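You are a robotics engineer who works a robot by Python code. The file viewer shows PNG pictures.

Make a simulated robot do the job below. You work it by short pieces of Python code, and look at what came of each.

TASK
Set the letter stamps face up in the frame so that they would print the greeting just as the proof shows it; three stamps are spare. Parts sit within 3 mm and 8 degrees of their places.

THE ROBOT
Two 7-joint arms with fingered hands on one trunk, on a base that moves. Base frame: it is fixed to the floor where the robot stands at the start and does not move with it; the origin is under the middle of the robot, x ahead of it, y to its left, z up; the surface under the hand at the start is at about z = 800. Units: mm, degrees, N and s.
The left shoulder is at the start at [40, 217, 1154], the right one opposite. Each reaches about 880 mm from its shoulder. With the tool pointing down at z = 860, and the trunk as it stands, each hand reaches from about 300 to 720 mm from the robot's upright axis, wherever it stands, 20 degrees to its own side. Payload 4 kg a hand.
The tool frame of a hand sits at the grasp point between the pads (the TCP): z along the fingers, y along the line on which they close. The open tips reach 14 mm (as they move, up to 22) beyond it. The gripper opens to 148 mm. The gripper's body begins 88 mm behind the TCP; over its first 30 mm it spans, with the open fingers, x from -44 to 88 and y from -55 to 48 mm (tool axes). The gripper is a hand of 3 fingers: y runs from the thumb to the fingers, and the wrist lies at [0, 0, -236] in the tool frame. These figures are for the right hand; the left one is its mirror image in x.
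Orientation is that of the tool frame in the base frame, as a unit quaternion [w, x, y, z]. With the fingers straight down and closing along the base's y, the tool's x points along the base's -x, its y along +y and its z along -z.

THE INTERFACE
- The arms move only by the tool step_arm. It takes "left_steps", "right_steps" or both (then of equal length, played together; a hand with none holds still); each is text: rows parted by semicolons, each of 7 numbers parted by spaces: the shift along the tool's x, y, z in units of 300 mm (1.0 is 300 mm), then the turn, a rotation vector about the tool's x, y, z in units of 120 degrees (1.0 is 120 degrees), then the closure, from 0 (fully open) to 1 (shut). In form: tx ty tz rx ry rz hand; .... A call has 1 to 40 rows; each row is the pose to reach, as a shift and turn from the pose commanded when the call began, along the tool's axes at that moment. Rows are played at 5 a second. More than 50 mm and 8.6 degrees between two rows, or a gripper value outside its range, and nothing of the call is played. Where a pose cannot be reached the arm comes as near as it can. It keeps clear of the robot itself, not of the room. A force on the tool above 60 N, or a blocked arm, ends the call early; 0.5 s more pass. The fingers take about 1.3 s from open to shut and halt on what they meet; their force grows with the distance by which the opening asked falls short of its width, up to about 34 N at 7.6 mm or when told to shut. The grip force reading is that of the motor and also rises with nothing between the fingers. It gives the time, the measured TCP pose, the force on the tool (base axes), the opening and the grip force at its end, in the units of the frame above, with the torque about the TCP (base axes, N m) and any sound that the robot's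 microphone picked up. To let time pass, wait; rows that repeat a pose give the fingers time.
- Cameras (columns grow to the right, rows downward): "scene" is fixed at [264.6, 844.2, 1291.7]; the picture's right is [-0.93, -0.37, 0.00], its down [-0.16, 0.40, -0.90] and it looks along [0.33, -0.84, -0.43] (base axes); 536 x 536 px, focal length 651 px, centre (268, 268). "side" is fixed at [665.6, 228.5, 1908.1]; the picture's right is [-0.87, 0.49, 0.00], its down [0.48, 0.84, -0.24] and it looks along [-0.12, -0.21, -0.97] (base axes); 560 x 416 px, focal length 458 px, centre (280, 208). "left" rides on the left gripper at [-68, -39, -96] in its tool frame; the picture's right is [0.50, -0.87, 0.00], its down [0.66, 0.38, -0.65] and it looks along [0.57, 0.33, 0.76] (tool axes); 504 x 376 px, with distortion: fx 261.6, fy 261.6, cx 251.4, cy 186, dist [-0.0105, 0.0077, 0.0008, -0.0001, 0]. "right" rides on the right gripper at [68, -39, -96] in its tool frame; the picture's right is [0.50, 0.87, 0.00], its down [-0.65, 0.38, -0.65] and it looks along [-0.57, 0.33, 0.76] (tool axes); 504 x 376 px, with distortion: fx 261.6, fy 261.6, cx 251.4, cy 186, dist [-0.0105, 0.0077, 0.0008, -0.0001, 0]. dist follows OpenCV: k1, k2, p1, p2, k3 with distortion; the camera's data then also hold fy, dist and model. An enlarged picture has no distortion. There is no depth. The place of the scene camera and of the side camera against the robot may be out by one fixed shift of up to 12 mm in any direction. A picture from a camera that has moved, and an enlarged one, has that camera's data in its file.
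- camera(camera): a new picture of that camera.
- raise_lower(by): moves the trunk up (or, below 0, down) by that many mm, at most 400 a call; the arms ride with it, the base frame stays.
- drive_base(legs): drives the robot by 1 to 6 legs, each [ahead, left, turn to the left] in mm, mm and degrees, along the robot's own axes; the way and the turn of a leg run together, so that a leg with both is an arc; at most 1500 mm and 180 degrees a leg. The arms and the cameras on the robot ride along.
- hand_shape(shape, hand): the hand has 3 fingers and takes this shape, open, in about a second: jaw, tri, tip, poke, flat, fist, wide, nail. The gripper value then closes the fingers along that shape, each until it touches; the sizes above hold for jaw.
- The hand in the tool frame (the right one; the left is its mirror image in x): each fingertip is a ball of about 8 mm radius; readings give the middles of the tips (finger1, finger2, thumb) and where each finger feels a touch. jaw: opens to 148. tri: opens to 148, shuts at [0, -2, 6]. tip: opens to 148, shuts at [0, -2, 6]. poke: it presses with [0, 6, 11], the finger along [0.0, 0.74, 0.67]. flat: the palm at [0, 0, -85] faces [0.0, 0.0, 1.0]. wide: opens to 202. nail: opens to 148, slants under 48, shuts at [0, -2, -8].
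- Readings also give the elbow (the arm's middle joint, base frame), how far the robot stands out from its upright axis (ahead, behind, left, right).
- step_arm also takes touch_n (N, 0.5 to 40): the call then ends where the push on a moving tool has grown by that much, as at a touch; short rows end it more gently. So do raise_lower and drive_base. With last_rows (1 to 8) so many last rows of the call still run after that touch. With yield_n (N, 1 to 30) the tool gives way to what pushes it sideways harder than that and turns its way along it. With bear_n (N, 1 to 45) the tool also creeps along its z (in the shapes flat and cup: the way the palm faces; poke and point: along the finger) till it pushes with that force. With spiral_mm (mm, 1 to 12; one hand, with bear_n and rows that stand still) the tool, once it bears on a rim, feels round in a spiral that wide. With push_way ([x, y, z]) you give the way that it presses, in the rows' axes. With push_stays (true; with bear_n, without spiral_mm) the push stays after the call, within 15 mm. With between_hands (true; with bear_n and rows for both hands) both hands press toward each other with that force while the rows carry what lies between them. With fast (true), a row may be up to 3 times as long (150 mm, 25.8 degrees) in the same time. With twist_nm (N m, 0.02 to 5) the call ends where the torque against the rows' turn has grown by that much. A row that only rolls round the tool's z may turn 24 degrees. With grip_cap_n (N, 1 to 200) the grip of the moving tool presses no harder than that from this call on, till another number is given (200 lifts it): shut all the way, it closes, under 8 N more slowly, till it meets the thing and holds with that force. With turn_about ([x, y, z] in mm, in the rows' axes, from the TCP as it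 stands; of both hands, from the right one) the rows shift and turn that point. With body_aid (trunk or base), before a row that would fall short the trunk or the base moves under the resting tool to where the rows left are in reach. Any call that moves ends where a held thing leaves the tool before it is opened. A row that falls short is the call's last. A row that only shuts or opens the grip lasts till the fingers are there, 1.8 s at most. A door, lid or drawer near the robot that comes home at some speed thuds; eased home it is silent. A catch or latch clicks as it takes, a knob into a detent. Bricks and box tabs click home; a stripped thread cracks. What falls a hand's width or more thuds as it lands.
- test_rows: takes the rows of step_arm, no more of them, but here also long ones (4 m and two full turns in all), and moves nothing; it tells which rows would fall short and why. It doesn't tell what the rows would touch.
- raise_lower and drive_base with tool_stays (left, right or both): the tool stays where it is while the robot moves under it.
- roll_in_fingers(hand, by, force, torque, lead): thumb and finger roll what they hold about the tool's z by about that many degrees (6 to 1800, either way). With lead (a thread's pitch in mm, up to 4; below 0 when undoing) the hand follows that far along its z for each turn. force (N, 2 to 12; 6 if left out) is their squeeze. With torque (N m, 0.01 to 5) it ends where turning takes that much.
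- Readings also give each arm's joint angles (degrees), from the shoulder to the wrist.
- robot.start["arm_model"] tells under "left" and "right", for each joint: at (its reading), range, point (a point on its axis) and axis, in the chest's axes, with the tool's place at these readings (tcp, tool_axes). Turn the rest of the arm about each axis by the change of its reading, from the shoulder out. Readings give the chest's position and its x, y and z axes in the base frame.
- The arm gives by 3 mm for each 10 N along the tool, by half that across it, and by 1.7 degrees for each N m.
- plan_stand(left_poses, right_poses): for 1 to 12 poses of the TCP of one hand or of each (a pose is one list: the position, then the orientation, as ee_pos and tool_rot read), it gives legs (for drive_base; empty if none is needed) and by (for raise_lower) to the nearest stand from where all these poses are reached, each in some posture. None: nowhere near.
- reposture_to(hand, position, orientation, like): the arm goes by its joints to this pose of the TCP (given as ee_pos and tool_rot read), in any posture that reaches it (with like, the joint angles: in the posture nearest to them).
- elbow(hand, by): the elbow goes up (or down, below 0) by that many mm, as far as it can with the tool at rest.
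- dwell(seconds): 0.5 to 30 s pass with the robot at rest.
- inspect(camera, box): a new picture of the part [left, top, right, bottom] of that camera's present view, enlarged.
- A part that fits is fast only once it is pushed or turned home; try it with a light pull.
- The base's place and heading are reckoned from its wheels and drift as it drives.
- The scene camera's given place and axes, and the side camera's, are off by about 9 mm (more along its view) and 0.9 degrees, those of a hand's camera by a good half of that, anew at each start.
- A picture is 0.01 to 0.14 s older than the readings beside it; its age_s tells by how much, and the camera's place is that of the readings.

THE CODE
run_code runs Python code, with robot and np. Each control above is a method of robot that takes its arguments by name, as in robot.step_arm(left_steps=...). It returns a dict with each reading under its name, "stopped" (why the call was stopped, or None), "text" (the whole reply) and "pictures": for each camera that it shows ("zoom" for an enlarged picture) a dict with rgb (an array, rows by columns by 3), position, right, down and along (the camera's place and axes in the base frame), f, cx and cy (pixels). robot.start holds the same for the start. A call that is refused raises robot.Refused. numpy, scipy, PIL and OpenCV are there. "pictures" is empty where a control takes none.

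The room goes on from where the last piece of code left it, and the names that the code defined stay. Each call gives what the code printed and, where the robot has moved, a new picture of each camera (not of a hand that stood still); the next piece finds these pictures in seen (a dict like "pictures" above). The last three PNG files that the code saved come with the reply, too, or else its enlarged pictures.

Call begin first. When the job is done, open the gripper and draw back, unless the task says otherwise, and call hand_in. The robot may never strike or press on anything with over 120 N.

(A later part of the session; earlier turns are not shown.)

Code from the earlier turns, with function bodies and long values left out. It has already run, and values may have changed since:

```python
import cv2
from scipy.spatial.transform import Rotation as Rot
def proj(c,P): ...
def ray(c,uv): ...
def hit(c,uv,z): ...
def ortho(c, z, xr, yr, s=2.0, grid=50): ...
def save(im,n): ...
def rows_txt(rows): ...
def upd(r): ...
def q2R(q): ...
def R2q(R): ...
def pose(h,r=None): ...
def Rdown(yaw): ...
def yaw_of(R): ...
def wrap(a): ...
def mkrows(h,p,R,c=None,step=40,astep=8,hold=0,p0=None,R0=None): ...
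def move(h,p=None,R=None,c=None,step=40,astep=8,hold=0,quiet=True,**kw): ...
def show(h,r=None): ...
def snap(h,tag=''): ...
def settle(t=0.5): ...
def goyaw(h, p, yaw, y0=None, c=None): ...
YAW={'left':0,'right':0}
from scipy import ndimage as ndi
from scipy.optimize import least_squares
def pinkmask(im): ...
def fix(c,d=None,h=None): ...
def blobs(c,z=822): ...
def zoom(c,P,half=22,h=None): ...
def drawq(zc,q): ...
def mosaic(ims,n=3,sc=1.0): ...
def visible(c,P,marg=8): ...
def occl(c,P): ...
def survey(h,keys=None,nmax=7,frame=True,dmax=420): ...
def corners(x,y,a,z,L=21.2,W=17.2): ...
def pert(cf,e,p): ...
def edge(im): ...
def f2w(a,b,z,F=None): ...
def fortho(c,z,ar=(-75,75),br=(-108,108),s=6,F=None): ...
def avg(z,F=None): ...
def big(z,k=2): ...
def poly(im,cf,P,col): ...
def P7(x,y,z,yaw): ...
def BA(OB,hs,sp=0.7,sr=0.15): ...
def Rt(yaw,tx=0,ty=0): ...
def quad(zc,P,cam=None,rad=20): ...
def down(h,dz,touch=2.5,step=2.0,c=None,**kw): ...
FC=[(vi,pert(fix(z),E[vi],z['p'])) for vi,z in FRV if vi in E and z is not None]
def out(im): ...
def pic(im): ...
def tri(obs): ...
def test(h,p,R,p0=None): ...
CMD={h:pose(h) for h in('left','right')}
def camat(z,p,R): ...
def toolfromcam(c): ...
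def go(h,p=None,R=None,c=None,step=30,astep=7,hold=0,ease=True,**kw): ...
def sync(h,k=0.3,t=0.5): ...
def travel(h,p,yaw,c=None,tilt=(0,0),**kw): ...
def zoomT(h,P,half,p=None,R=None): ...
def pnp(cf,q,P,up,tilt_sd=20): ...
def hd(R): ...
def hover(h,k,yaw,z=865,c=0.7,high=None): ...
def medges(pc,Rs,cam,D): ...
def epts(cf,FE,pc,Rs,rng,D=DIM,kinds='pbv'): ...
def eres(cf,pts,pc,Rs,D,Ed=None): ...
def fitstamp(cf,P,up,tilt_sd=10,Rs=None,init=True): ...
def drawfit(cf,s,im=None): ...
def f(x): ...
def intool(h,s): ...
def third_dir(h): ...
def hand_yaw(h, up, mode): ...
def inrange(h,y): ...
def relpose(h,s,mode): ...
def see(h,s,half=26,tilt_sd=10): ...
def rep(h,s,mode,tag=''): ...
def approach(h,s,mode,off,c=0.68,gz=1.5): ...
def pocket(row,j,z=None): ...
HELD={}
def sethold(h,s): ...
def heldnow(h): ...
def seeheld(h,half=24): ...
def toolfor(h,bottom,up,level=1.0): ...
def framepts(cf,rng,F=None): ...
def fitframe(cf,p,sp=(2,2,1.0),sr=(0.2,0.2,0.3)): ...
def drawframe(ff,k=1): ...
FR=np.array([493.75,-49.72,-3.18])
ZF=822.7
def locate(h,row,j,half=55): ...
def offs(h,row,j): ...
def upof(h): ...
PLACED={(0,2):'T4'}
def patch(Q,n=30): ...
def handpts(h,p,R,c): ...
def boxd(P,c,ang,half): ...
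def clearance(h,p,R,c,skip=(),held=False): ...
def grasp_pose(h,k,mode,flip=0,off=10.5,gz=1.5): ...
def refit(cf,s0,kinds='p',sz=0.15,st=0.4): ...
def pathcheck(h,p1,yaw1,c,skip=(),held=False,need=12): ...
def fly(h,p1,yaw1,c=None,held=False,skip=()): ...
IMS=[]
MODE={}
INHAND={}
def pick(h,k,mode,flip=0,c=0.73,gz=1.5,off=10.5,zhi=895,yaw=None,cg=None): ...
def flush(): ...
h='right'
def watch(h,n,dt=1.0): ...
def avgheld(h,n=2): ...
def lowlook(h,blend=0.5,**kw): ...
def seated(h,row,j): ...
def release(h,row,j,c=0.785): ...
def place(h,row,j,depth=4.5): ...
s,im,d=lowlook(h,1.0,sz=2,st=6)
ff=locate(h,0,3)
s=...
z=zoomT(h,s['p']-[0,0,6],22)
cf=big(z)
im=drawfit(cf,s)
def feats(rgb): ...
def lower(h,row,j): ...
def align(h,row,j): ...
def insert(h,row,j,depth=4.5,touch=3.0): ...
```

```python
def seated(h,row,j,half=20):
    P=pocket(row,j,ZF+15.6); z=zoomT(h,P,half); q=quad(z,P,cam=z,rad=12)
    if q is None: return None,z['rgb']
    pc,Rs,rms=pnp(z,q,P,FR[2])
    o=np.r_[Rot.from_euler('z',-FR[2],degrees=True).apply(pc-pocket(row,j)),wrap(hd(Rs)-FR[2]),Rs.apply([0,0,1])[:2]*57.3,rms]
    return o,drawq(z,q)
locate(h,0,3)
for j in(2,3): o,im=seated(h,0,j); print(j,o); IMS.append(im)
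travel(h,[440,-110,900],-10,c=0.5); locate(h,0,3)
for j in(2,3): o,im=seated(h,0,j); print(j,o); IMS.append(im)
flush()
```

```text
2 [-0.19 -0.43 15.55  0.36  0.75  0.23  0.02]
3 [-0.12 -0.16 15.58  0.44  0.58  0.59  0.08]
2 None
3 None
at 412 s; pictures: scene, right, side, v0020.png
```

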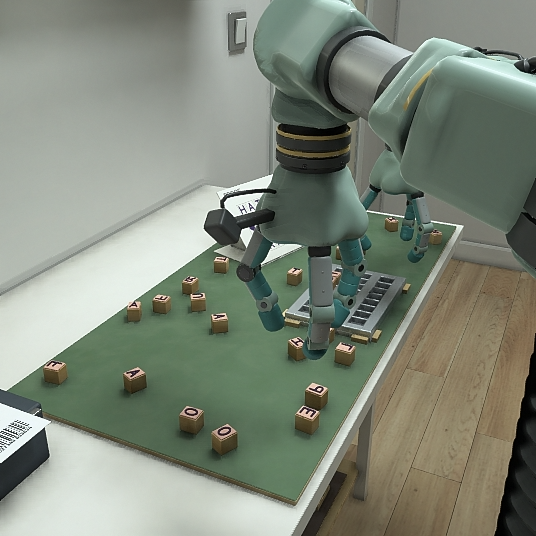

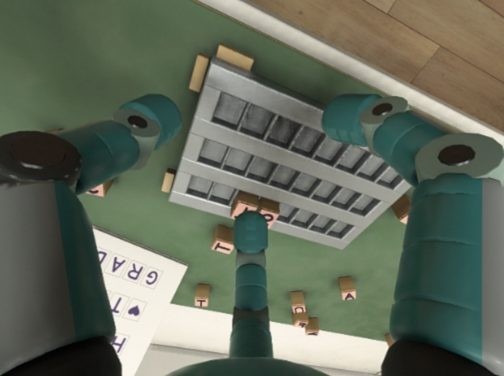

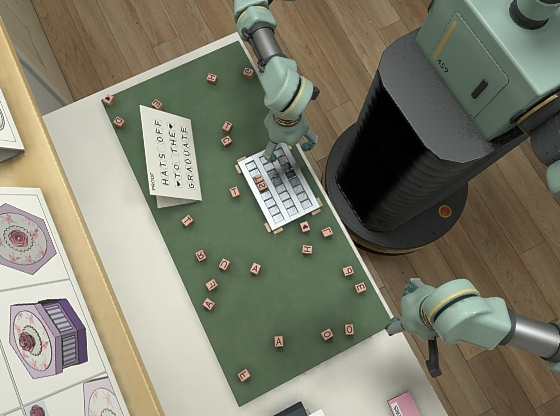

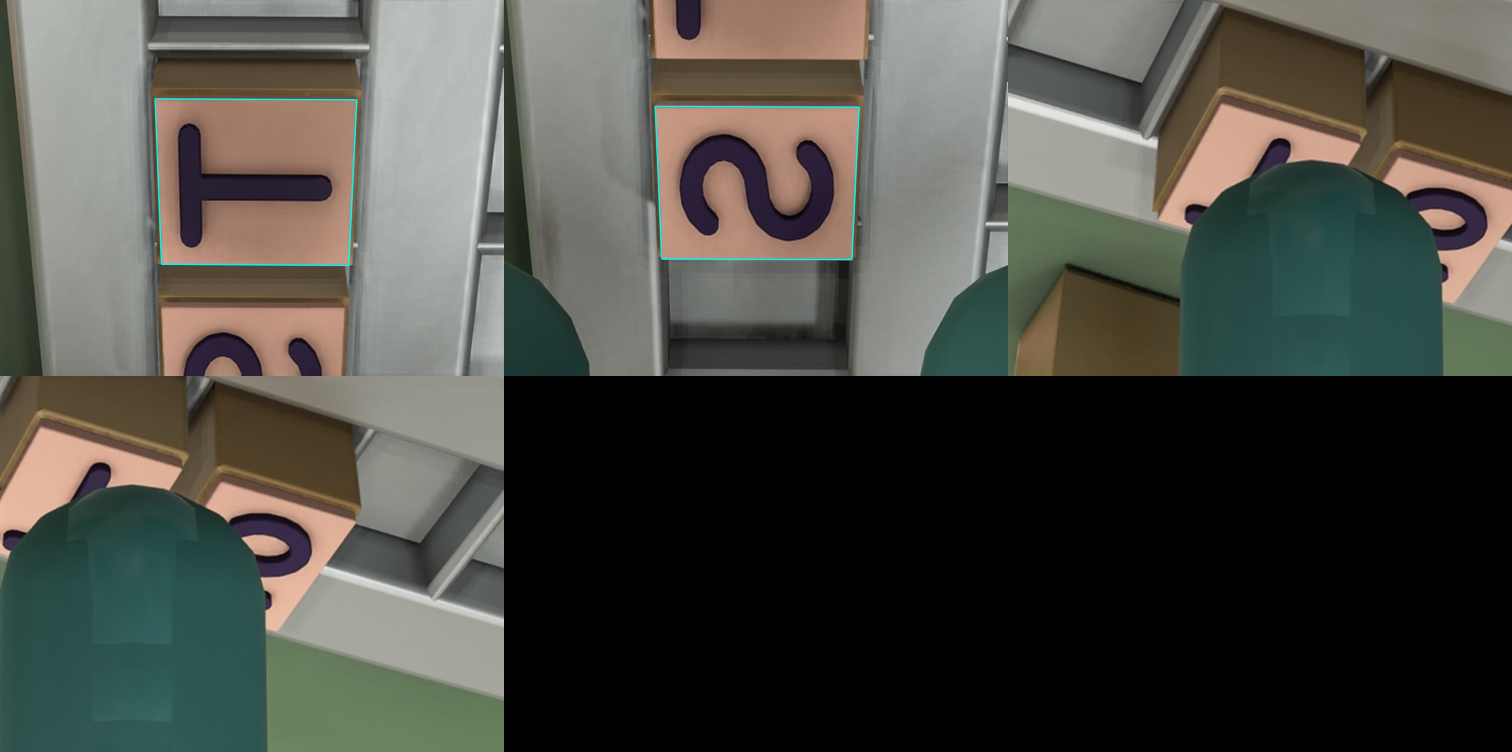

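```python
def release(h,row,j,c=0.785):
    go(h,c=c,hold=2); r=settle(); print(' open',r[h+'_mean force'],r.get(h+'_touch'))
    go(h,CMD[h][0]+[0,0,24],step=5); k=INHAND.pop(h); PLACED[row,j]=k
    p=CMD[h][0]; go(h,[p[0],p[1],895],Rdown(yaw_of(CMD[h][1])),c=0.7,step=15); settle()
    try: locate(h,row,j)
    except RuntimeError as e: print(e)
    o,im=seated(h,row,j); IMS.append(im); print(' seated',k,o if o is None else o.round(1))
    if o is None or abs(o[2]-15.6)>1.5 or abs(o[4:6]).max()>3: raise RuntimeError('check the seat')
def park(h):
    fly(h,[430+DX,-350,960] if h=='right' else [430+DX,330,960],60 if h=='right' else 90,c=0.7)
DX=0; OFF=11.7
try:
    park('right')
    pick('left','A2',0,off=OFF); show('left')
finally: flush()
```

```text
pick A2 left yaw -24 [('U', 44.3), ('F2', 52.7), ('frame', 57.6)]
 seen at [ 0.7 -1.4  0.5] -0.2
 open along/across/depth/yaw/tiltA/tiltX [11.41 -0.15  1.49  0.41  2.27 -0.04] med 0.23 {'p': 94, 'b': 24, 'v': 48}
 width 22.0 force 11.1 [[-14.9, 5.5, 5.3], [-0.1, 0.8, 0.0], [-2.5, -13.2, 5.1]]
 closed along/across/depth/yaw/tiltA/tiltX [10.11  0.6   0.91 -1.29  4.78 -0.68] med 0.20 {'p': 68, 'b': 24, 'v': 33}
 lifted along/across/depth/yaw/tiltA/tiltX [10.11  0.79  1.16 -1.66  4.99 -0.43] med 0.13 {'p': 69, 'b': 24, 'v': 36}
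 high along/across/depth/yaw/tiltA/tiltX [10.04  0.73  1.12 -2.12  4.07 -0.28] med 0.17 {'p': 59, 'b': 24, 'v': 35}
left p [638.1 111.8 894.5] yaw -24.6 z [-0.  0. -1.] F [-0.3, 0.1, -0.7] w 22.3 gf 10.7 J [95.9, 12.3, -107.3, 53.8, -105.1, 96.5, -104.2]
at 435 s; pictures: scene, right, left, side, v0021.png
```

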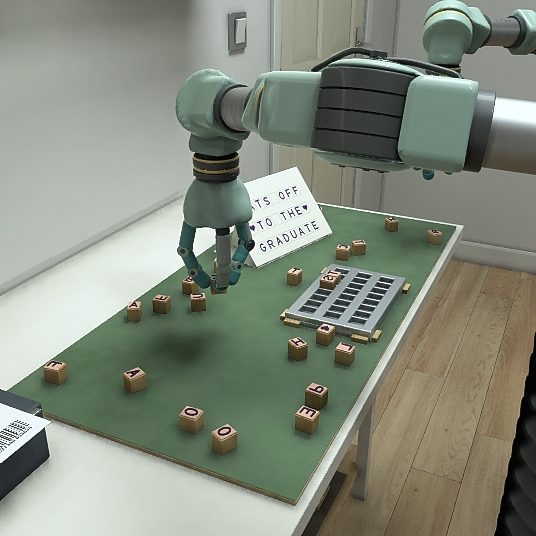

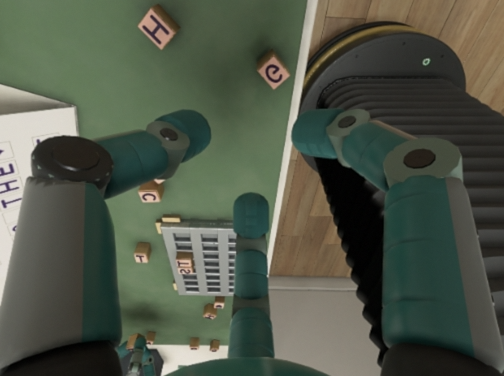

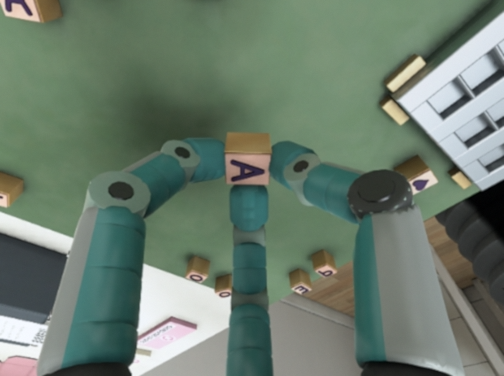

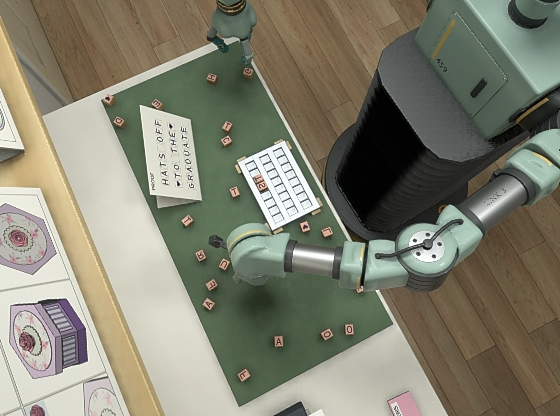

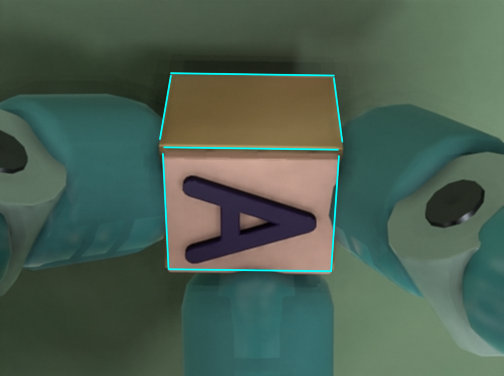

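```python
h='left'
_zoomT=zoomT
def zoomT(h,P,half,p=None,R=None):
    z=_zoomT(h,P,half,p,R)
    if h=='left': z['rgb']=np.clip(z['rgb']*np.array([1.03,1.0,0.90]),0,255).astype(np.uint8)
    return z
import inspect as _i
def framepts(cf,rng,F=None):
    im=cv2.GaussianBlur(cf['rgb'].astype(np.float32),(0,0),0.6)+2; H,W=im.shape[:2]; gray=im.mean(-1)
    rg=im[...,0]/im[...,1]; rb=im[...,0]/im[...,2]; g0=(0.99,1.04)
    bad=((abs(rg-g0[0])>0.075)|(abs(rb-g0[1])>0.14)).astype(np.float32); bad=cv2.GaussianBlur(bad,(0,0),1.0)
    F=FR if F is None else F; t=np.radians(F[2]); ea=np.array([np.cos(t),np.sin(t),0]); eb=np.array([-np.sin(t),np.cos(t),0]); cam_a=(cf['position']-[F[0],F[1],0])@ea
    ds=np.arange(-rng-1.2,rng+1.2,0.06); out=[]; segs=[]
    for a in(-39,0,39):
        for j in range(-3,4):
            for da in(-8,-4,0,4,8): segs.append((f2w(a+da,21.5*j,ZF+0.35),eb,ea,'r'))
        for sg in(1,-1):
            if sg*(a+sg*12-cam_a)>6:
                for j in range(8):
                    for db in(-6,-2,2,6): segs.append((f2w(a+sg*12.15,-75.25+21.5*j+db,ZF),ea*sg,eb,'e'))
    for P,n,t,k in segs:
        u0=proj(cf,P)
        if not(3<u0[0]<W-3 and 3<u0[1]<H-3): continue
        U=proj(cf,P+ds[None,:,None]*n+np.linspace(-1.5,1.5,7)[:,None,None]*t)
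        if U.min()<1 or U[...,0].max()>W-1 or U[...,1].max()>H-1: continue
        co=[U[...,1]-.5,U[...,0]-.5]
        if ndi.map_coordinates(bad,co,order=1).mean()>0.08: continue
        pr=np.log(ndi.map_coordinates(gray,co,order=1).mean(0))
        if k=='r': g=-ndi.gaussian_filter1d(pr,0.3/0.06,order=2,mode='nearest')*25
        else: g=ndi.gaussian_filter1d(pr,0.25/0.06,order=1,mode='nearest')*4.2
        j=np.argmax(g[20:-20])+20
        if g[j]<0.03 or j in(20,len(g)-21): continue
        d=ds[j]+0.06*0.5*(g[j-1]-g[j+1])/(g[j-1]-2*g[j]+g[j+1])
        out.append((P,n,proj(cf,P+d*n),k,g[j]))
    return out
s0=heldnow(h); z=zoomT(h,s0['p']-[0,0,6],20); s=fitstamp(z,s0['p'],hd(s0['R']),10,Rs=s0['R'],init=False); rep(h,s,0)
im=big(z)['rgb'].copy()
for pt in s['pts']: cv2.circle(im,tuple(int(v*2) for v in pt[1]),2,(255,0,0),-1)
pic(drawfit(big(z),s,im))
u,v=proj(z,s['p']+s['R'].apply([0,9,-1.5])).astype(int); f=z['rgb'][v-8:v+12,u-10:u+10].mean(1); print(np.c_[f,f[:,0]/f[:,1],f[:,2]/f[:,1]])
```

```text
along/across/depth/yaw/tiltA/tiltX [ 9.76  0.73  0.8  -2.28  2.56 -0.32] med 0.20 {'p': 85, 'b': 24, 'v': 33}
[[127.45 105.95  61.8    1.2    0.58]
 [127.85 106.05  61.85   1.21   0.58]
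 [129.1  106.9   61.5    1.21   0.58]
 [140.4  116.2   67.35   1.21   0.58]
 [156.45 130.95  77.85   1.19   0.59]
 [172.6  145.45  89.55   1.19   0.62]
 [177.2  150.35  96.65   1.18   0.64]
 [134.35 111.9   68.5    1.2    0.61]
 [ 91.4   73.6   41.55   1.24   0.56]
 [ 83.65  67.9   41.4    1.23   0.61]
 [ 82.8   67.4   43.4    1.23   0.64]
 [ 84.1   67.05  44.6    1.25   0.67]
 [100.    78.45  55.55   1.27   0.71]
 [123.95  96.65  72.2    1.28   0.75]
 [130.2   99.65  75.     1.31   0.75]
 [129.75  98.1   73.15   1.32   0.75]
 [129.85  98.    73.05   1.32   0.75]
 [129.05  97.1   72.4    1.33   0.75]
 [128.3   96.    71.6    1.34   0.75]
 [139.25 104.95  79.15   1.33   0.75]]
at 435 s; pictures: v0022.png
```

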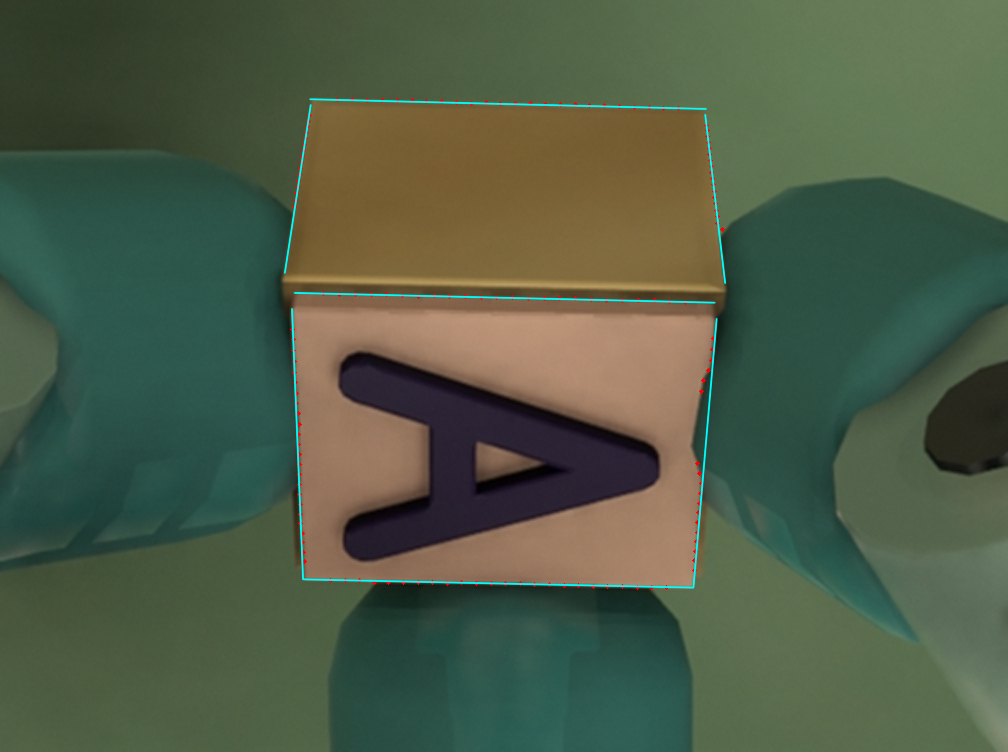

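```python
def zoomT(h,P,half,p=None,R=None):
    z=_zoomT(h,P,half,p,R)
    if h=='left': z['rgb']=np.clip(z['rgb']*np.array([1.03,1.0,0.94]),0,255).astype(np.uint8)
    return z
try:
    s,im=seeheld(h); rep(h,s,0)
    place('left',0,1); show('left')
finally: flush()
```

```text
along/across/depth/yaw/tiltA/tiltX [ 9.77  0.71  0.81 -2.2   2.67 -0.36] med 0.13 {'p': 82, 'b': 24, 'v': 33}
 carried along/across/depth/yaw/tiltA/tiltX [ 9.64  0.92  0.92 -1.5   4.32  0.16] med 0.14 {'p': 69, 'b': 24, 'v': 35}
 frame [-1.24 -1.36 -0.26 -0.01  0.    0.05] {'r': 12, 'e': 7} 0.02
 low [-0.3 -0.1 -0.4 -3.7 -0.8  1.5] {'r': 12, 'e': 9} off [ 0.8  -0.95  3.51  1.29 -0.57  2.57]
 low [-0.  -0.5 -0.4  2.3 -0.3  0.9] {'r': 12, 'e': 10} off [ 0.39  0.39  2.78  0.56 -0.24 -1.63]
 in: [ 0.7 -0.3 -4.2  0.5  0.2  1.2]  [-0.02, -0.12, -0.29] slip [ 0.3  0.6 -0.2 -4.   0.6 -0.1]
 open [0.27, 0.79, 1.64] [None, [21.4, 10.8, 13.4], None]
 seated A2 [ 0.3  0.  14.8 -0.6  0.   0.4  0.1]
left p [ 530.  -114.8  894.9] yaw 116.9 z [-0.  0. -1.] F [0.3, 0.5, -0.3] w 44.6 gf 0.1 J [90.2, -8.0, -93.0, 61.1, -122.0, 105.9, 62.4]
at 456 s; pictures: scene, left, side, v0023.png
```

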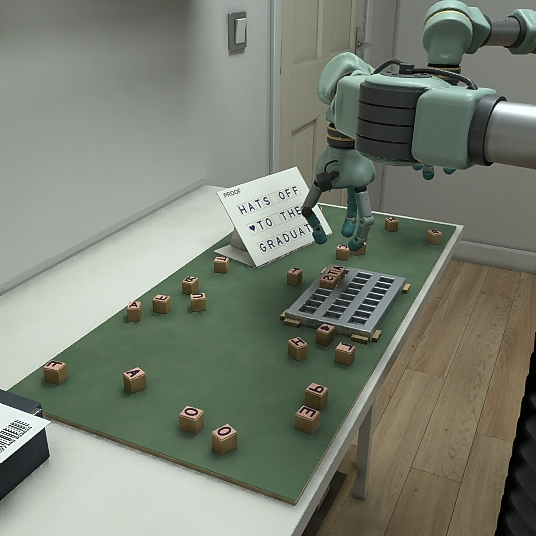

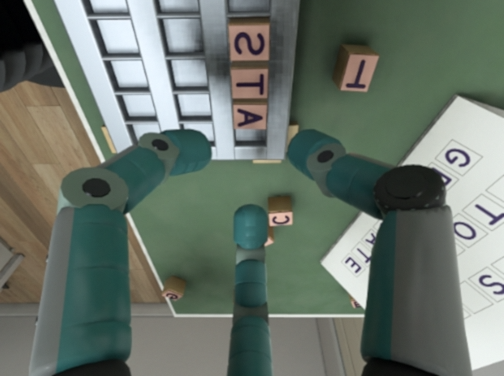

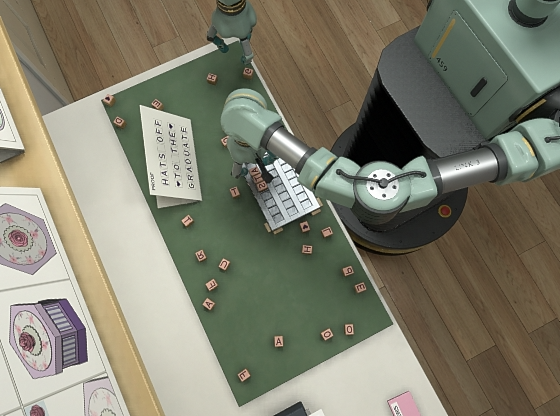

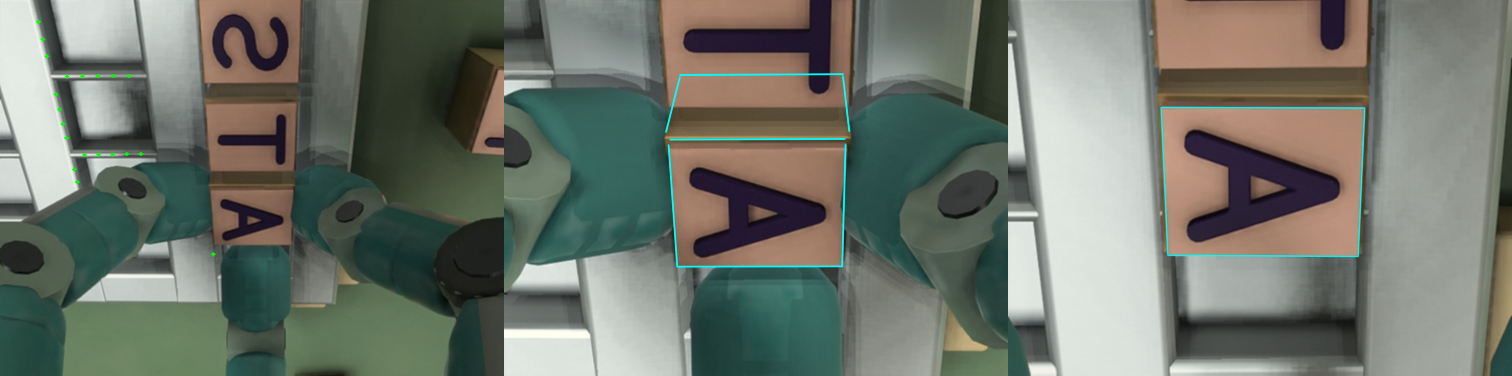

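```python
def feats(rgb):
    im=cv2.GaussianBlur(rgb.astype(np.float32),(0,0),0.8)+2; R,G,B=im[...,0],im[...,1],im[...,2]
    base=(R/G>1.12)&(B/G<1.08)&(R/B>1.17)&(R>45); core=cv2.erode((base&(B/G>0.74)).astype(np.uint8),np.ones((9,9),np.uint8))>0
    thr=max(0.72,np.median((B/G)[core])-0.075) if core.sum()>200 else 0.74
    pink=(base&(B/G>thr)).astype(np.uint8)
    po=cv2.morphologyEx(pink,cv2.MORPH_OPEN,np.ones((6,6),np.uint8))
    wood=((R/G>1.03)&(R/B>1.22)&(po==0)).astype(np.float32); teal=((R/G<0.68)&(B/G>0.8)).astype(np.float32)
    return im,po.astype(np.float32),wood,teal
OUT=[65.7,97.2]
def outerpts(cf,rng):
    im=cv2.GaussianBlur(cf['rgb'].astype(np.float32),(0,0),0.6)+2; H,W=im.shape[:2]
    rg=im[...,0]/im[...,1]; rb=im[...,0]/im[...,2]; bg=im[...,2]/im[...,1]
    gray=((abs(rg-0.99)<0.075)&(abs(rb-1.04)<0.14)).astype(np.float32); green=((rg<0.93)&(rg>0.68)&(bg<0.86)).astype(np.float32)
    t=np.radians(FR[2]); ea=np.array([np.cos(t),np.sin(t),0]); eb=np.array([-np.sin(t),np.cos(t),0]); d=cf['position']-[FR[0],FR[1],0]
    ds=np.arange(-rng-1.5,rng+1.5,0.06); out=[]; segs=[]
    for sg in(1,-1):
        if sg*(d@ea)<OUT[0]-8: segs+=[(f2w(sg*OUT[0],b,ZF),ea*sg,eb,'e') for b in np.arange(-92,93,5.)]
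        if sg*(d@eb)<OUT[1]-8: segs+=[(f2w(a,sg*OUT[1],ZF),eb*sg,ea,'r') for a in np.arange(-60,61,5.)]
    for P,n,t,k in segs:
        u0=proj(cf,P)
        if (P-cf['position'])@cf['along']<20 or not(3<u0[0]<W-3 and 3<u0[1]<H-3): continue
        U=proj(cf,P+ds[None,:,None]*n+np.linspace(-1.5,1.5,7)[:,None,None]*t)
        if U.min()<1 or U[...,0].max()>W-1 or U[...,1].max()>H-1: continue
        co=[U[...,1]-.5,U[...,0]-.5]; gy=ndi.map_coordinates(gray,co,order=1).mean(0); gn=ndi.map_coordinates(green,co,order=1).mean(0)
        if gy[:8].mean()<0.9 or gn[-8:].mean()<0.9: continue
        pr=ndi.map_coordinates(im[...,2]-im[...,1],co,order=1).mean(0); g=-ndi.gaussian_filter1d(pr,4,order=1,mode='nearest')
        j0=np.clip(np.argmax(gn>0.5),12,len(ds)-13); pr=ndi.map_coordinates(im[...,2],co,order=1).mean(0); g=abs(ndi.gaussian_filter1d(pr,3,order=1,mode='nearest'))
        j=np.argmax(g[j0-7:j0+8])+j0-7; w=g[j-3:j+4]**2; dd=(ds[j-3:j+4]*w).sum()/w.sum()
        out.append((P,n,proj(cf,P+dd*n),k,0.1,'o'))
    return out
def fitframe(cfs,p,sp=(2,2,1.0),sr=(0.2,0.2,0.3),outer=True):
    if isinstance(cfs,dict): cfs=[cfs]
    x=np.zeros(6)
    for rng in(3.5,1.5,0.7):
        G=[framepts(pert(cf,x,p),rng)+(outerpts(pert(cf,x,p),rng) if outer else []) for cf in cfs]; pts=sum(G,[])
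        if len(pts)<12: return None
        P=np.array([a[0] for a in pts]); N=np.array([a[1] for a in pts]); Dd=np.vstack([ray(cf,np.array([a[2] for a in g])) for cf,g in zip(cfs,G) if g]); C0=cfs[0]['position']
        wt=np.array([0.35 if len(a)>5 else 0.25 for a in pts])*np.maximum(1,np.linalg.norm(P-p,axis=1)/60)
        def ee(x):
            Rr=Rot.from_rotvec(np.radians(x[3:])); C=p+x[:3]+Rr.apply(C0-p); d=Rr.apply(Dd); Q=C+d*((P[:,2]-C[2])/d[:,2])[:,None]; return ((Q-P)*N).sum(1)
        f=lambda x:np.r_[ee(x)/wt,x[:3]/sp*1.5,x[3:]/sr*1.5]
        if rng>3:
            e=ee(x); t=np.radians(FR[2])
            for ax in(np.array([np.cos(t),np.sin(t),0]),np.array([-np.sin(t),np.cos(t),0])):
                sg=N@ax; m=abs(sg)>.9
                if m.sum()<4: return None
                v=e[m]*sg[m]; w=np.minimum(np.array([a[4] for a in pts])[m],0.15); sc=[(w*(abs(v-a)<0.6)).sum() for a in v]; x[:3]-=ax*np.median(v[abs(v-v[np.argmax(sc)])<0.6])
        else:
            rho=lambda x:(lambda r:np.r_[np.sign(r[:-6])*np.sqrt(np.log1p(r[:-6]**2)),r[-6:]])(f(x))
            x=least_squares(rho,x,max_nfev=20).x
    e=ee(x); kk=np.array([a[3] for a in pts]); n0=len(G[0])
    return dict(x=x,pts=G[-1],e=e[len(e)-len(G[-1]):],all=pts,eall=e,n={k:int(((kk==k)&(abs(e)<0.35)).sum()) for k in're'},tot=len(pts),med=float(np.median(abs(e))),cf=pert(cfs[-1],x,p))
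acc={}
for vi,c in FC:
    if c['h']=='left': c=dict(c); c['rgb']=np.clip(c['rgb']*np.array([1.03,1.0,0.94]),0,255).astype(np.uint8)
    ff=fitframe(c,hit(c,[252,188],ZF),outer=False); cf=ff['cf']
    for a in outerpts(cf,1.5):
        e=(hit(cf,a[2],ZF)-a[0])@a[1]; acc.setdefault((a[3],int(np.sign(a[1].sum()))),[]).append(e)
print({k:(len(v),np.median(v).round(2),np.std(v).round(2)) for k,v in acc.items()})
def locate(h,row,j,half=50):
    p,R=CMD[h]; P=pocket(row,j); zs=[zoomT(h,P,half),zoomT(h,P*0.7+0.3*f2w(0,0,ZF),95)]; ff=fitframe(zs,p)
    if ff is None or min(ff['n'].values())<8 or ff['med']>0.25:
        if ff: print('weak',ff['x'],ff['n'],ff['tot'],ff['med']); IMS.append(drawframe(ff))
        raise RuntimeError('frame not located')
    x=ff['x']; CMD[h]=(p+x[:3],Rot.from_rotvec(np.radians(x[3:])*[0.5,0.5,1])*R); return ff
ff=locate('left',0,1); print(ff['x'],ff['n'],ff['med']); pic(drawframe(ff,2))
for j in(1,2,3): print(seated('left',0,j)[0])
```

```text
{('e', 1): (146, np.float64(0.6), np.float64(0.28)), ('r', 1): (64, np.float64(0.56), np.float64(0.28)), ('r', -1): (68, np.float64(0.34), np.float64(0.21)), ('e', -1): (179, np.float64(1.19), np.float64(0.63))}
[-0.91 -0.21 -0.73 -0.05 -0.02 -0.03] {'r': 61, 'e': 52} 0.15695688797886898
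[-0.57 -0.2  14.15 -0.7   0.04  0.27  0.1 ]
[-0.49 -0.41 14.3   0.34  0.04  0.04  0.26]
[-0.43 -0.15 14.32  0.5  -0.76 -0.01  0.16]
at 456 s; pictures: v0024.png
```

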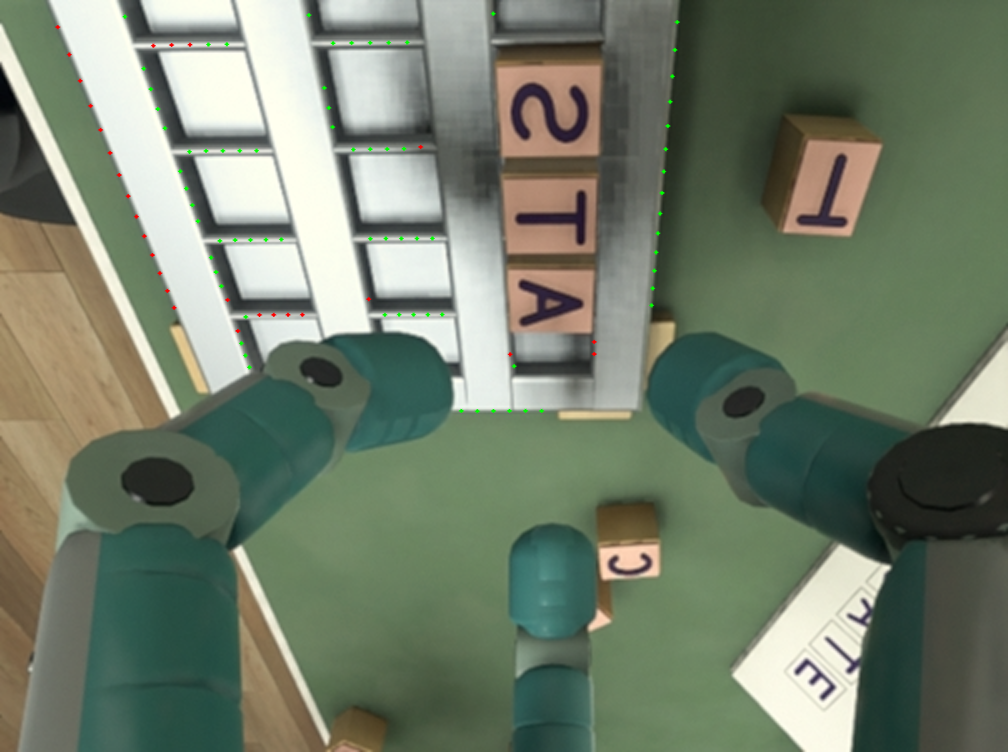

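```python
OUT=[66.3,97.65]
p=CMD['left'][0]; P=pocket(0,1); zs=[zoomT('left',P,50),zoomT('left',P*0.7+0.3*f2w(0,0,ZF),95)]
for z_,o in((zs,True),(zs,False),(zs[:1],False),(zs[:1],True)):
    ff=fitframe(z_,p,outer=o); print(ff['x'],ff['n'],ff['tot'],ff['med'])
ff=fitframe(zs,p,outer=False); cf=ff['cf']; acc={}
for a in outerpts(cf,1.5):
    e=(hit(cf,a[2],ZF)-a[0])@a[1]; acc.setdefault((a[3],int(np.sign(a[1].sum()))),[]).append(e)
print({k:np.round(v,2) for k,v in acc.items()})
ff=locate('left',0,1); 
for j in(1,2,3): print(seated('left',0,j)[0])
```

```text
[ 0.48  0.17  0.71 -0.02  0.04 -0.07] {'r': 61, 'e': 68} 146 0.08227495513049263
[ 0.61  0.19  0.9   0.01  0.05 -0.09] {'r': 52, 'e': 34} 95 0.10086797705678856
[ 0.53 -0.09 -0.04 -0.02 -0.01 -0.05] {'r': 15, 'e': 11} 28 0.09978634117545185
[ 0.47 -0.07  0.14 -0.07 -0.02 -0.13] {'r': 19, 'e': 22} 45 0.08141614086017604
{('e', 1): array([0.3 , 0.3 , 0.3 , 0.24, 0.24, 0.24, 0.24, 0.24, 0.24, 0.18, 0.18, 0.18, 0.18, 0.24]), ('e', -1): array([ 0.09,  0.03,  0.03,  0.14,  0.08,  0.08,  0.08, -0.03,  0.02,  0.02,  0.02, -0.04,  0.07, -0.04]), ('r', -1): array([ 0.26,  0.27,  0.32,  0.32,  0.31, -0.36])}
[-0.09 -0.02 14.85 -0.78  0.09  0.29  0.11]
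[ 0.02 -0.23 15.    0.24  0.17  0.07  0.23]
[ 0.11  0.02 14.96  0.41 -0.56  0.02  0.16]
at 456 s; pictures: 812_zoom.png, 813_zoom.png, 814_zoom.png
```

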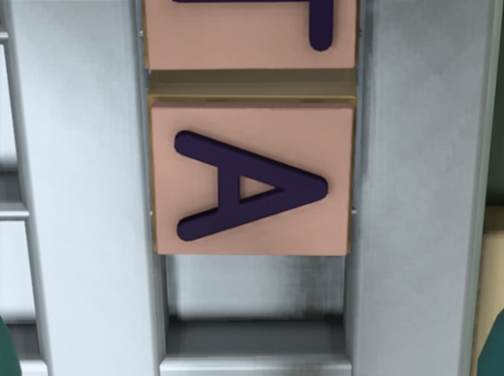

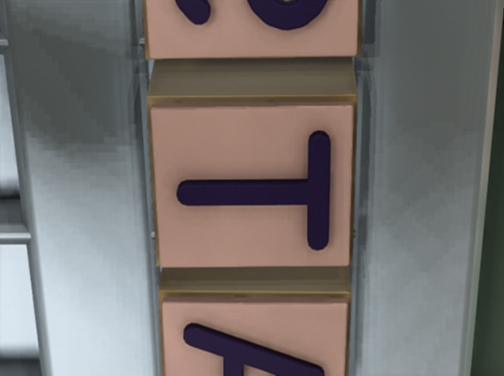

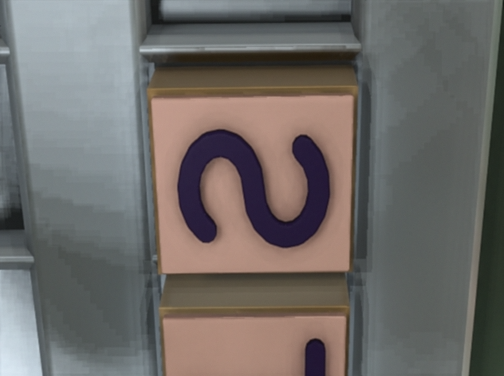

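```python
OUT=[66.4,97.75]
def release(h,row,j,c=0.785):
    go(h,c=c,hold=2); r=settle(); print(' open',r[h+'_mean force'],r.get(h+'_touch'))
    go(h,CMD[h][0]+[0,0,24],step=5); k=INHAND.pop(h); PLACED[row,j]=k
    p=CMD[h][0]; go(h,[p[0],p[1],895],Rdown(yaw_of(CMD[h][1])),c=0.7,step=15); settle()
    try: locate(h,row,j)
    except RuntimeError as e: print(e)
    o,im=seated(h,row,j); IMS.append(im); print(' seated',k,o if o is None else o.round(1))
    if o is None or abs(o[2]-15.3)>1.4 or abs(o[4:6]).max()>3: raise RuntimeError('check the seat')
try:
    park('left')
    pick('right','H2',0,flip=180,off=OFF); place('right',0,0,4.0); show('right')
finally: flush()
```

```text
pick H2 right yaw 11 [('G', 35.2), ('card', 65.0), ('T3', 80.9)]
 seen at [1.2 0.6 1.5] -0.0
 open along/across/depth/yaw/tiltA/tiltX [12.21 -0.21  0.98 -0.14 -1.92 -0.59] med 0.27 {'p': 67, 'b': 24, 'v': 48}
 width 22.0 force 9.1 [[15.4, 5.2, 5.8], None, [3.3, -12.7, 6.8]]
 closed along/across/depth/yaw/tiltA/tiltX [11.67 -0.68  0.17  2.86  2.   -0.02] med 0.13 {'p': 83, 'b': 24, 'v': 45}
 lifted along/across/depth/yaw/tiltA/tiltX [11.67 -0.68  0.2   2.71  1.91 -0.11] med 0.14 {'p': 88, 'b': 24, 'v': 45}
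 high along/across/depth/yaw/tiltA/tiltX [11.19 -0.98 -0.01  0.92  3.99 -0.05] med 0.14 {'p': 85, 'b': 24, 'v': 43}
 carried along/across/depth/yaw/tiltA/tiltX [11.53 -0.52  0.3   2.08  3.53  0.07] med 0.13 {'p': 82, 'b': 24, 'v': 39}
 frame [-0.07 -0.76 -0.14 -0.1  -0.14 -0.09] {'r': 34, 'e': 33} 0.15
 low [ 0.  -0.1 -0.3 -1.  -0.1  0.2] {'r': 37, 'e': 39} off [ 0.95 -0.23  1.74  0.27 -0.03  0.72]
 low [ 0.  -0.  -0.1 -0.4 -0.   0.1] {'r': 40, 'e': 37} off [-0.29  0.12  3.49 -0.04  0.02  0.24]
 in: [ 0.  -0.1 -4.  -0.1  0.1  0.6]  [0.05, -0.08, -0.04] slip [-0.   0.  -0.  -0.4 -0.  -0.1]
 open [0.18, -0.05, -0.41] None
 seated H2 [-0.6 -0.3 15.4 -0.1  0.1  0.2  0.1]
right p [ 526.7 -136.9  895.3] yaw -125.3 z [ 0.  0. -1.] F [-0.3, 0.3, 0.2] w 44.0 gf 0.0 J [100.7, 28.2, -109.5, 93.8, -107.9, 89.2, -108.1]
at 501 s; pictures: scene, right, left, side, v0025.png
```

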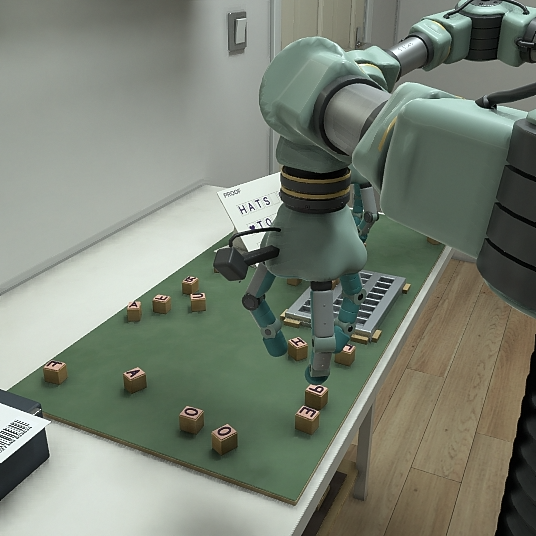

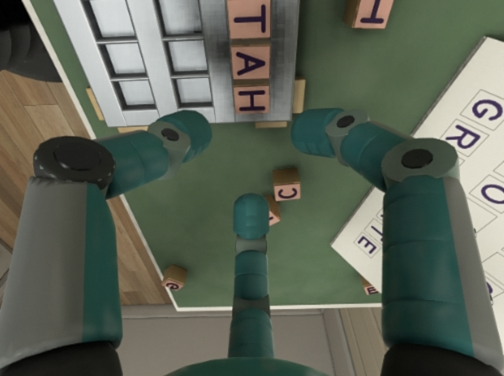

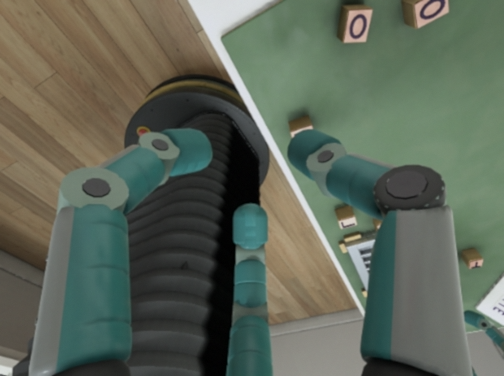

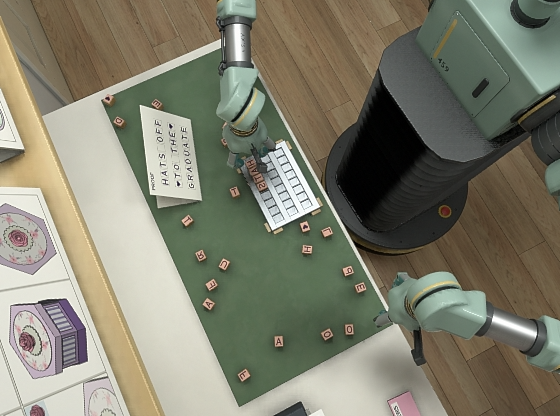

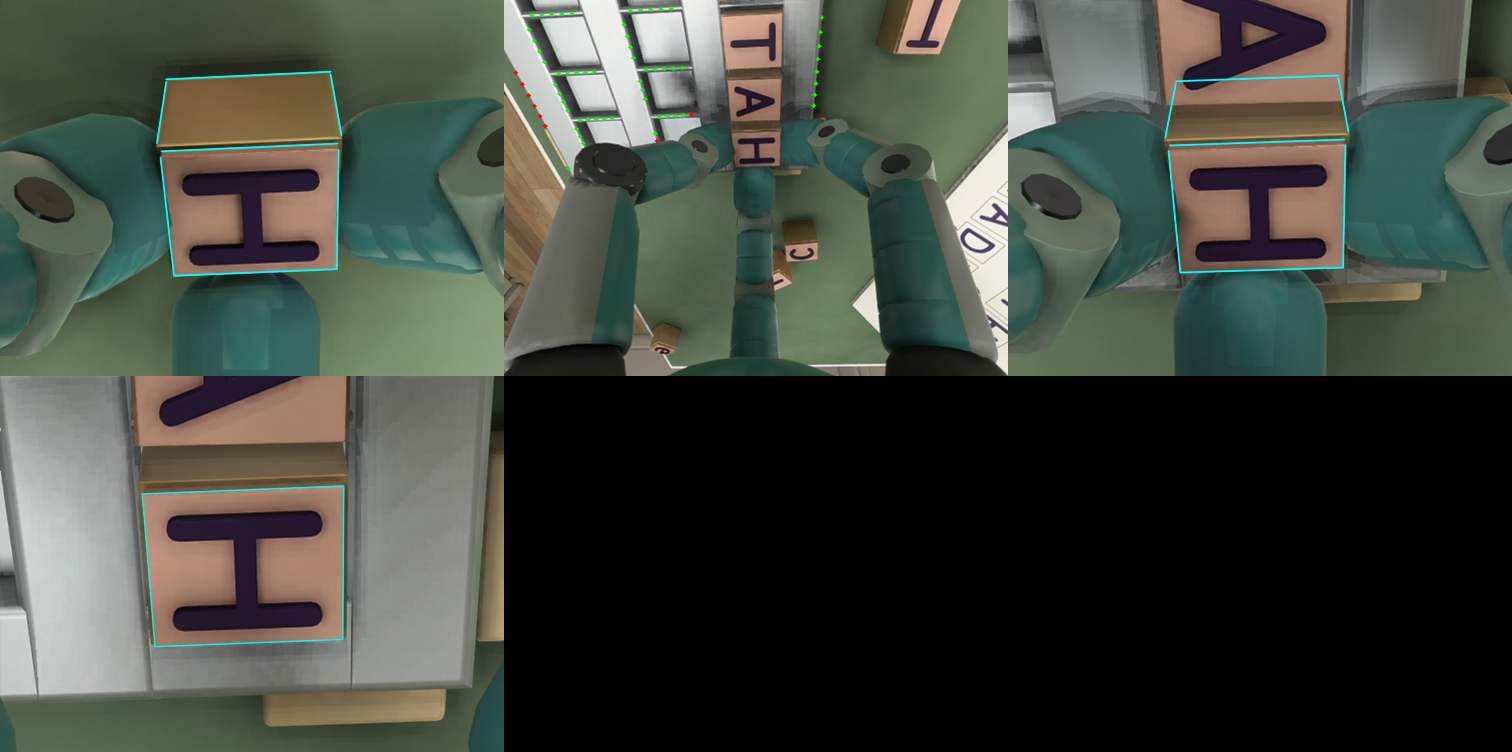

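```python
def feats(rgb):
    im=cv2.GaussianBlur(rgb.astype(np.float32),(0,0),0.8)+2; R,G,B=im[...,0],im[...,1],im[...,2]
    base=(R/G>1.12)&(B/G<1.08)&(R/B>1.17)&(R>45); core=cv2.erode((base&(B/G>0.74)).astype(np.uint8),np.ones((9,9),np.uint8))>0
    thr=max(0.715,np.median((B/G)[core])-0.10) if core.sum()>200 else 0.73
    pink=(base&(B/G>thr)).astype(np.uint8)
    po=cv2.morphologyEx(pink,cv2.MORPH_OPEN,np.ones((6,6),np.uint8))
    wood=((R/G>1.03)&(R/B>1.22)&(po==0)).astype(np.float32); teal=((R/G<0.68)&(B/G>0.8)).astype(np.float32)
    return im,po.astype(np.float32),wood,teal
def see(h,s,half=26,tilt_sd=10):
    z=zoomT(h,s['p']-[0,0,8],half); s2=fitstamp(z,s['p'],hd(s['R']),0.1 if tilt_sd<1 else tilt_sd); return s2,drawfit(z,s2)
OFF=11.2
try:
    pick('right','T3',0,off=OFF,c=0.74,gz=2.0); place('right',1,4,4.0); show('right')
finally: flush()
```

```text
pick T3 right yaw 93 [('C', 3.7), ('frame', 46.7), ('in:H2', 55.5)]
 seen at [1.4 0.2 1.2] -0.4
 open along/across/depth/yaw/tiltA/tiltX [11.11 -0.    2.17  0.11 -0.   -0.  ] med 0.04 {'p': 96, 'b': 24, 'v': 48}
 width 21.9 force 10.1 [[13.4, 5.6, 4.6], [0.0, -0.1, 1.0], [3.3, -14.1, 5.5]]
 closed along/across/depth/yaw/tiltA/tiltX [ 9.51  0.06  1.5  -1.41  3.69  0.06] med 0.14 {'p': 63, 'b': 24, 'v': 38}
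 lifted along/across/depth/yaw/tiltA/tiltX [ 9.89  0.21  1.76 -0.15  3.61 -0.43] med 0.11 {'p': 61, 'b': 24, 'v': 40}
 high along/across/depth/yaw/tiltA/tiltX [ 9.83  0.43  1.68 -0.47  1.87 -0.08] med 0.11 {'p': 68, 'b': 24, 'v': 39}
 carried along/across/depth/yaw/tiltA/tiltX [ 9.91  0.33  2.03 -0.31  3.55  0.28] med 0.13 {'p': 57, 'b': 24, 'v': 40}
 frame [-0.25  0.1   0.57  0.15 -0.12  0.05] {'r': 87, 'e': 84} 0.14
 low [ 0.  -0.3 -0.3 -1.  -0.3 -0.6] {'r': 84, 'e': 87} off [ 0.21 -0.83  3.05 -0.37 -0.26  0.63]
 low [ 0.3 -0.3 -0.2 -0.3  0.2 -0.2] {'r': 87, 'e': 92} off [ 0.4  -0.37  2.84 -0.53  0.11  0.3 ]
 low [-0.1  0.1 -0.1 -0.6  0.1  0.4] {'r': 83, 'e': 93} off [-0.09  0.5   3.28  0.36 -0.04  0.33]
 low [-0.1 -0.  -0.1 -0.4 -0.2 -0.7] {'r': 82, 'e': 85} off [-0.47 -0.41  3.06 -0.18 -0.16  0.33]
 in: [ 0.  -0.1 -4.1  0.1 -0.   0.7]  [-0.21, 0.42, 0.07] slip [-0.   0.1  0.1 -0.5  0.2  0.3]
 open [0.08, -0.26, 0.01] None
 seated T3 [-0.2 -0.2 15.5  0.2  0.1  0.1  0.1]
right p [493.7 -47.8 894.9] yaw -122.1 z [-0.01 -0.   -1.  ] F [-0.4, 0.3, -0.3] w 44.4 gf 0.0 J [100.5, 17.8, -108.2, 95.6, -107.1, 88.5, -98.9]
at 544 s; pictures: scene, right, side, v0026.png
```

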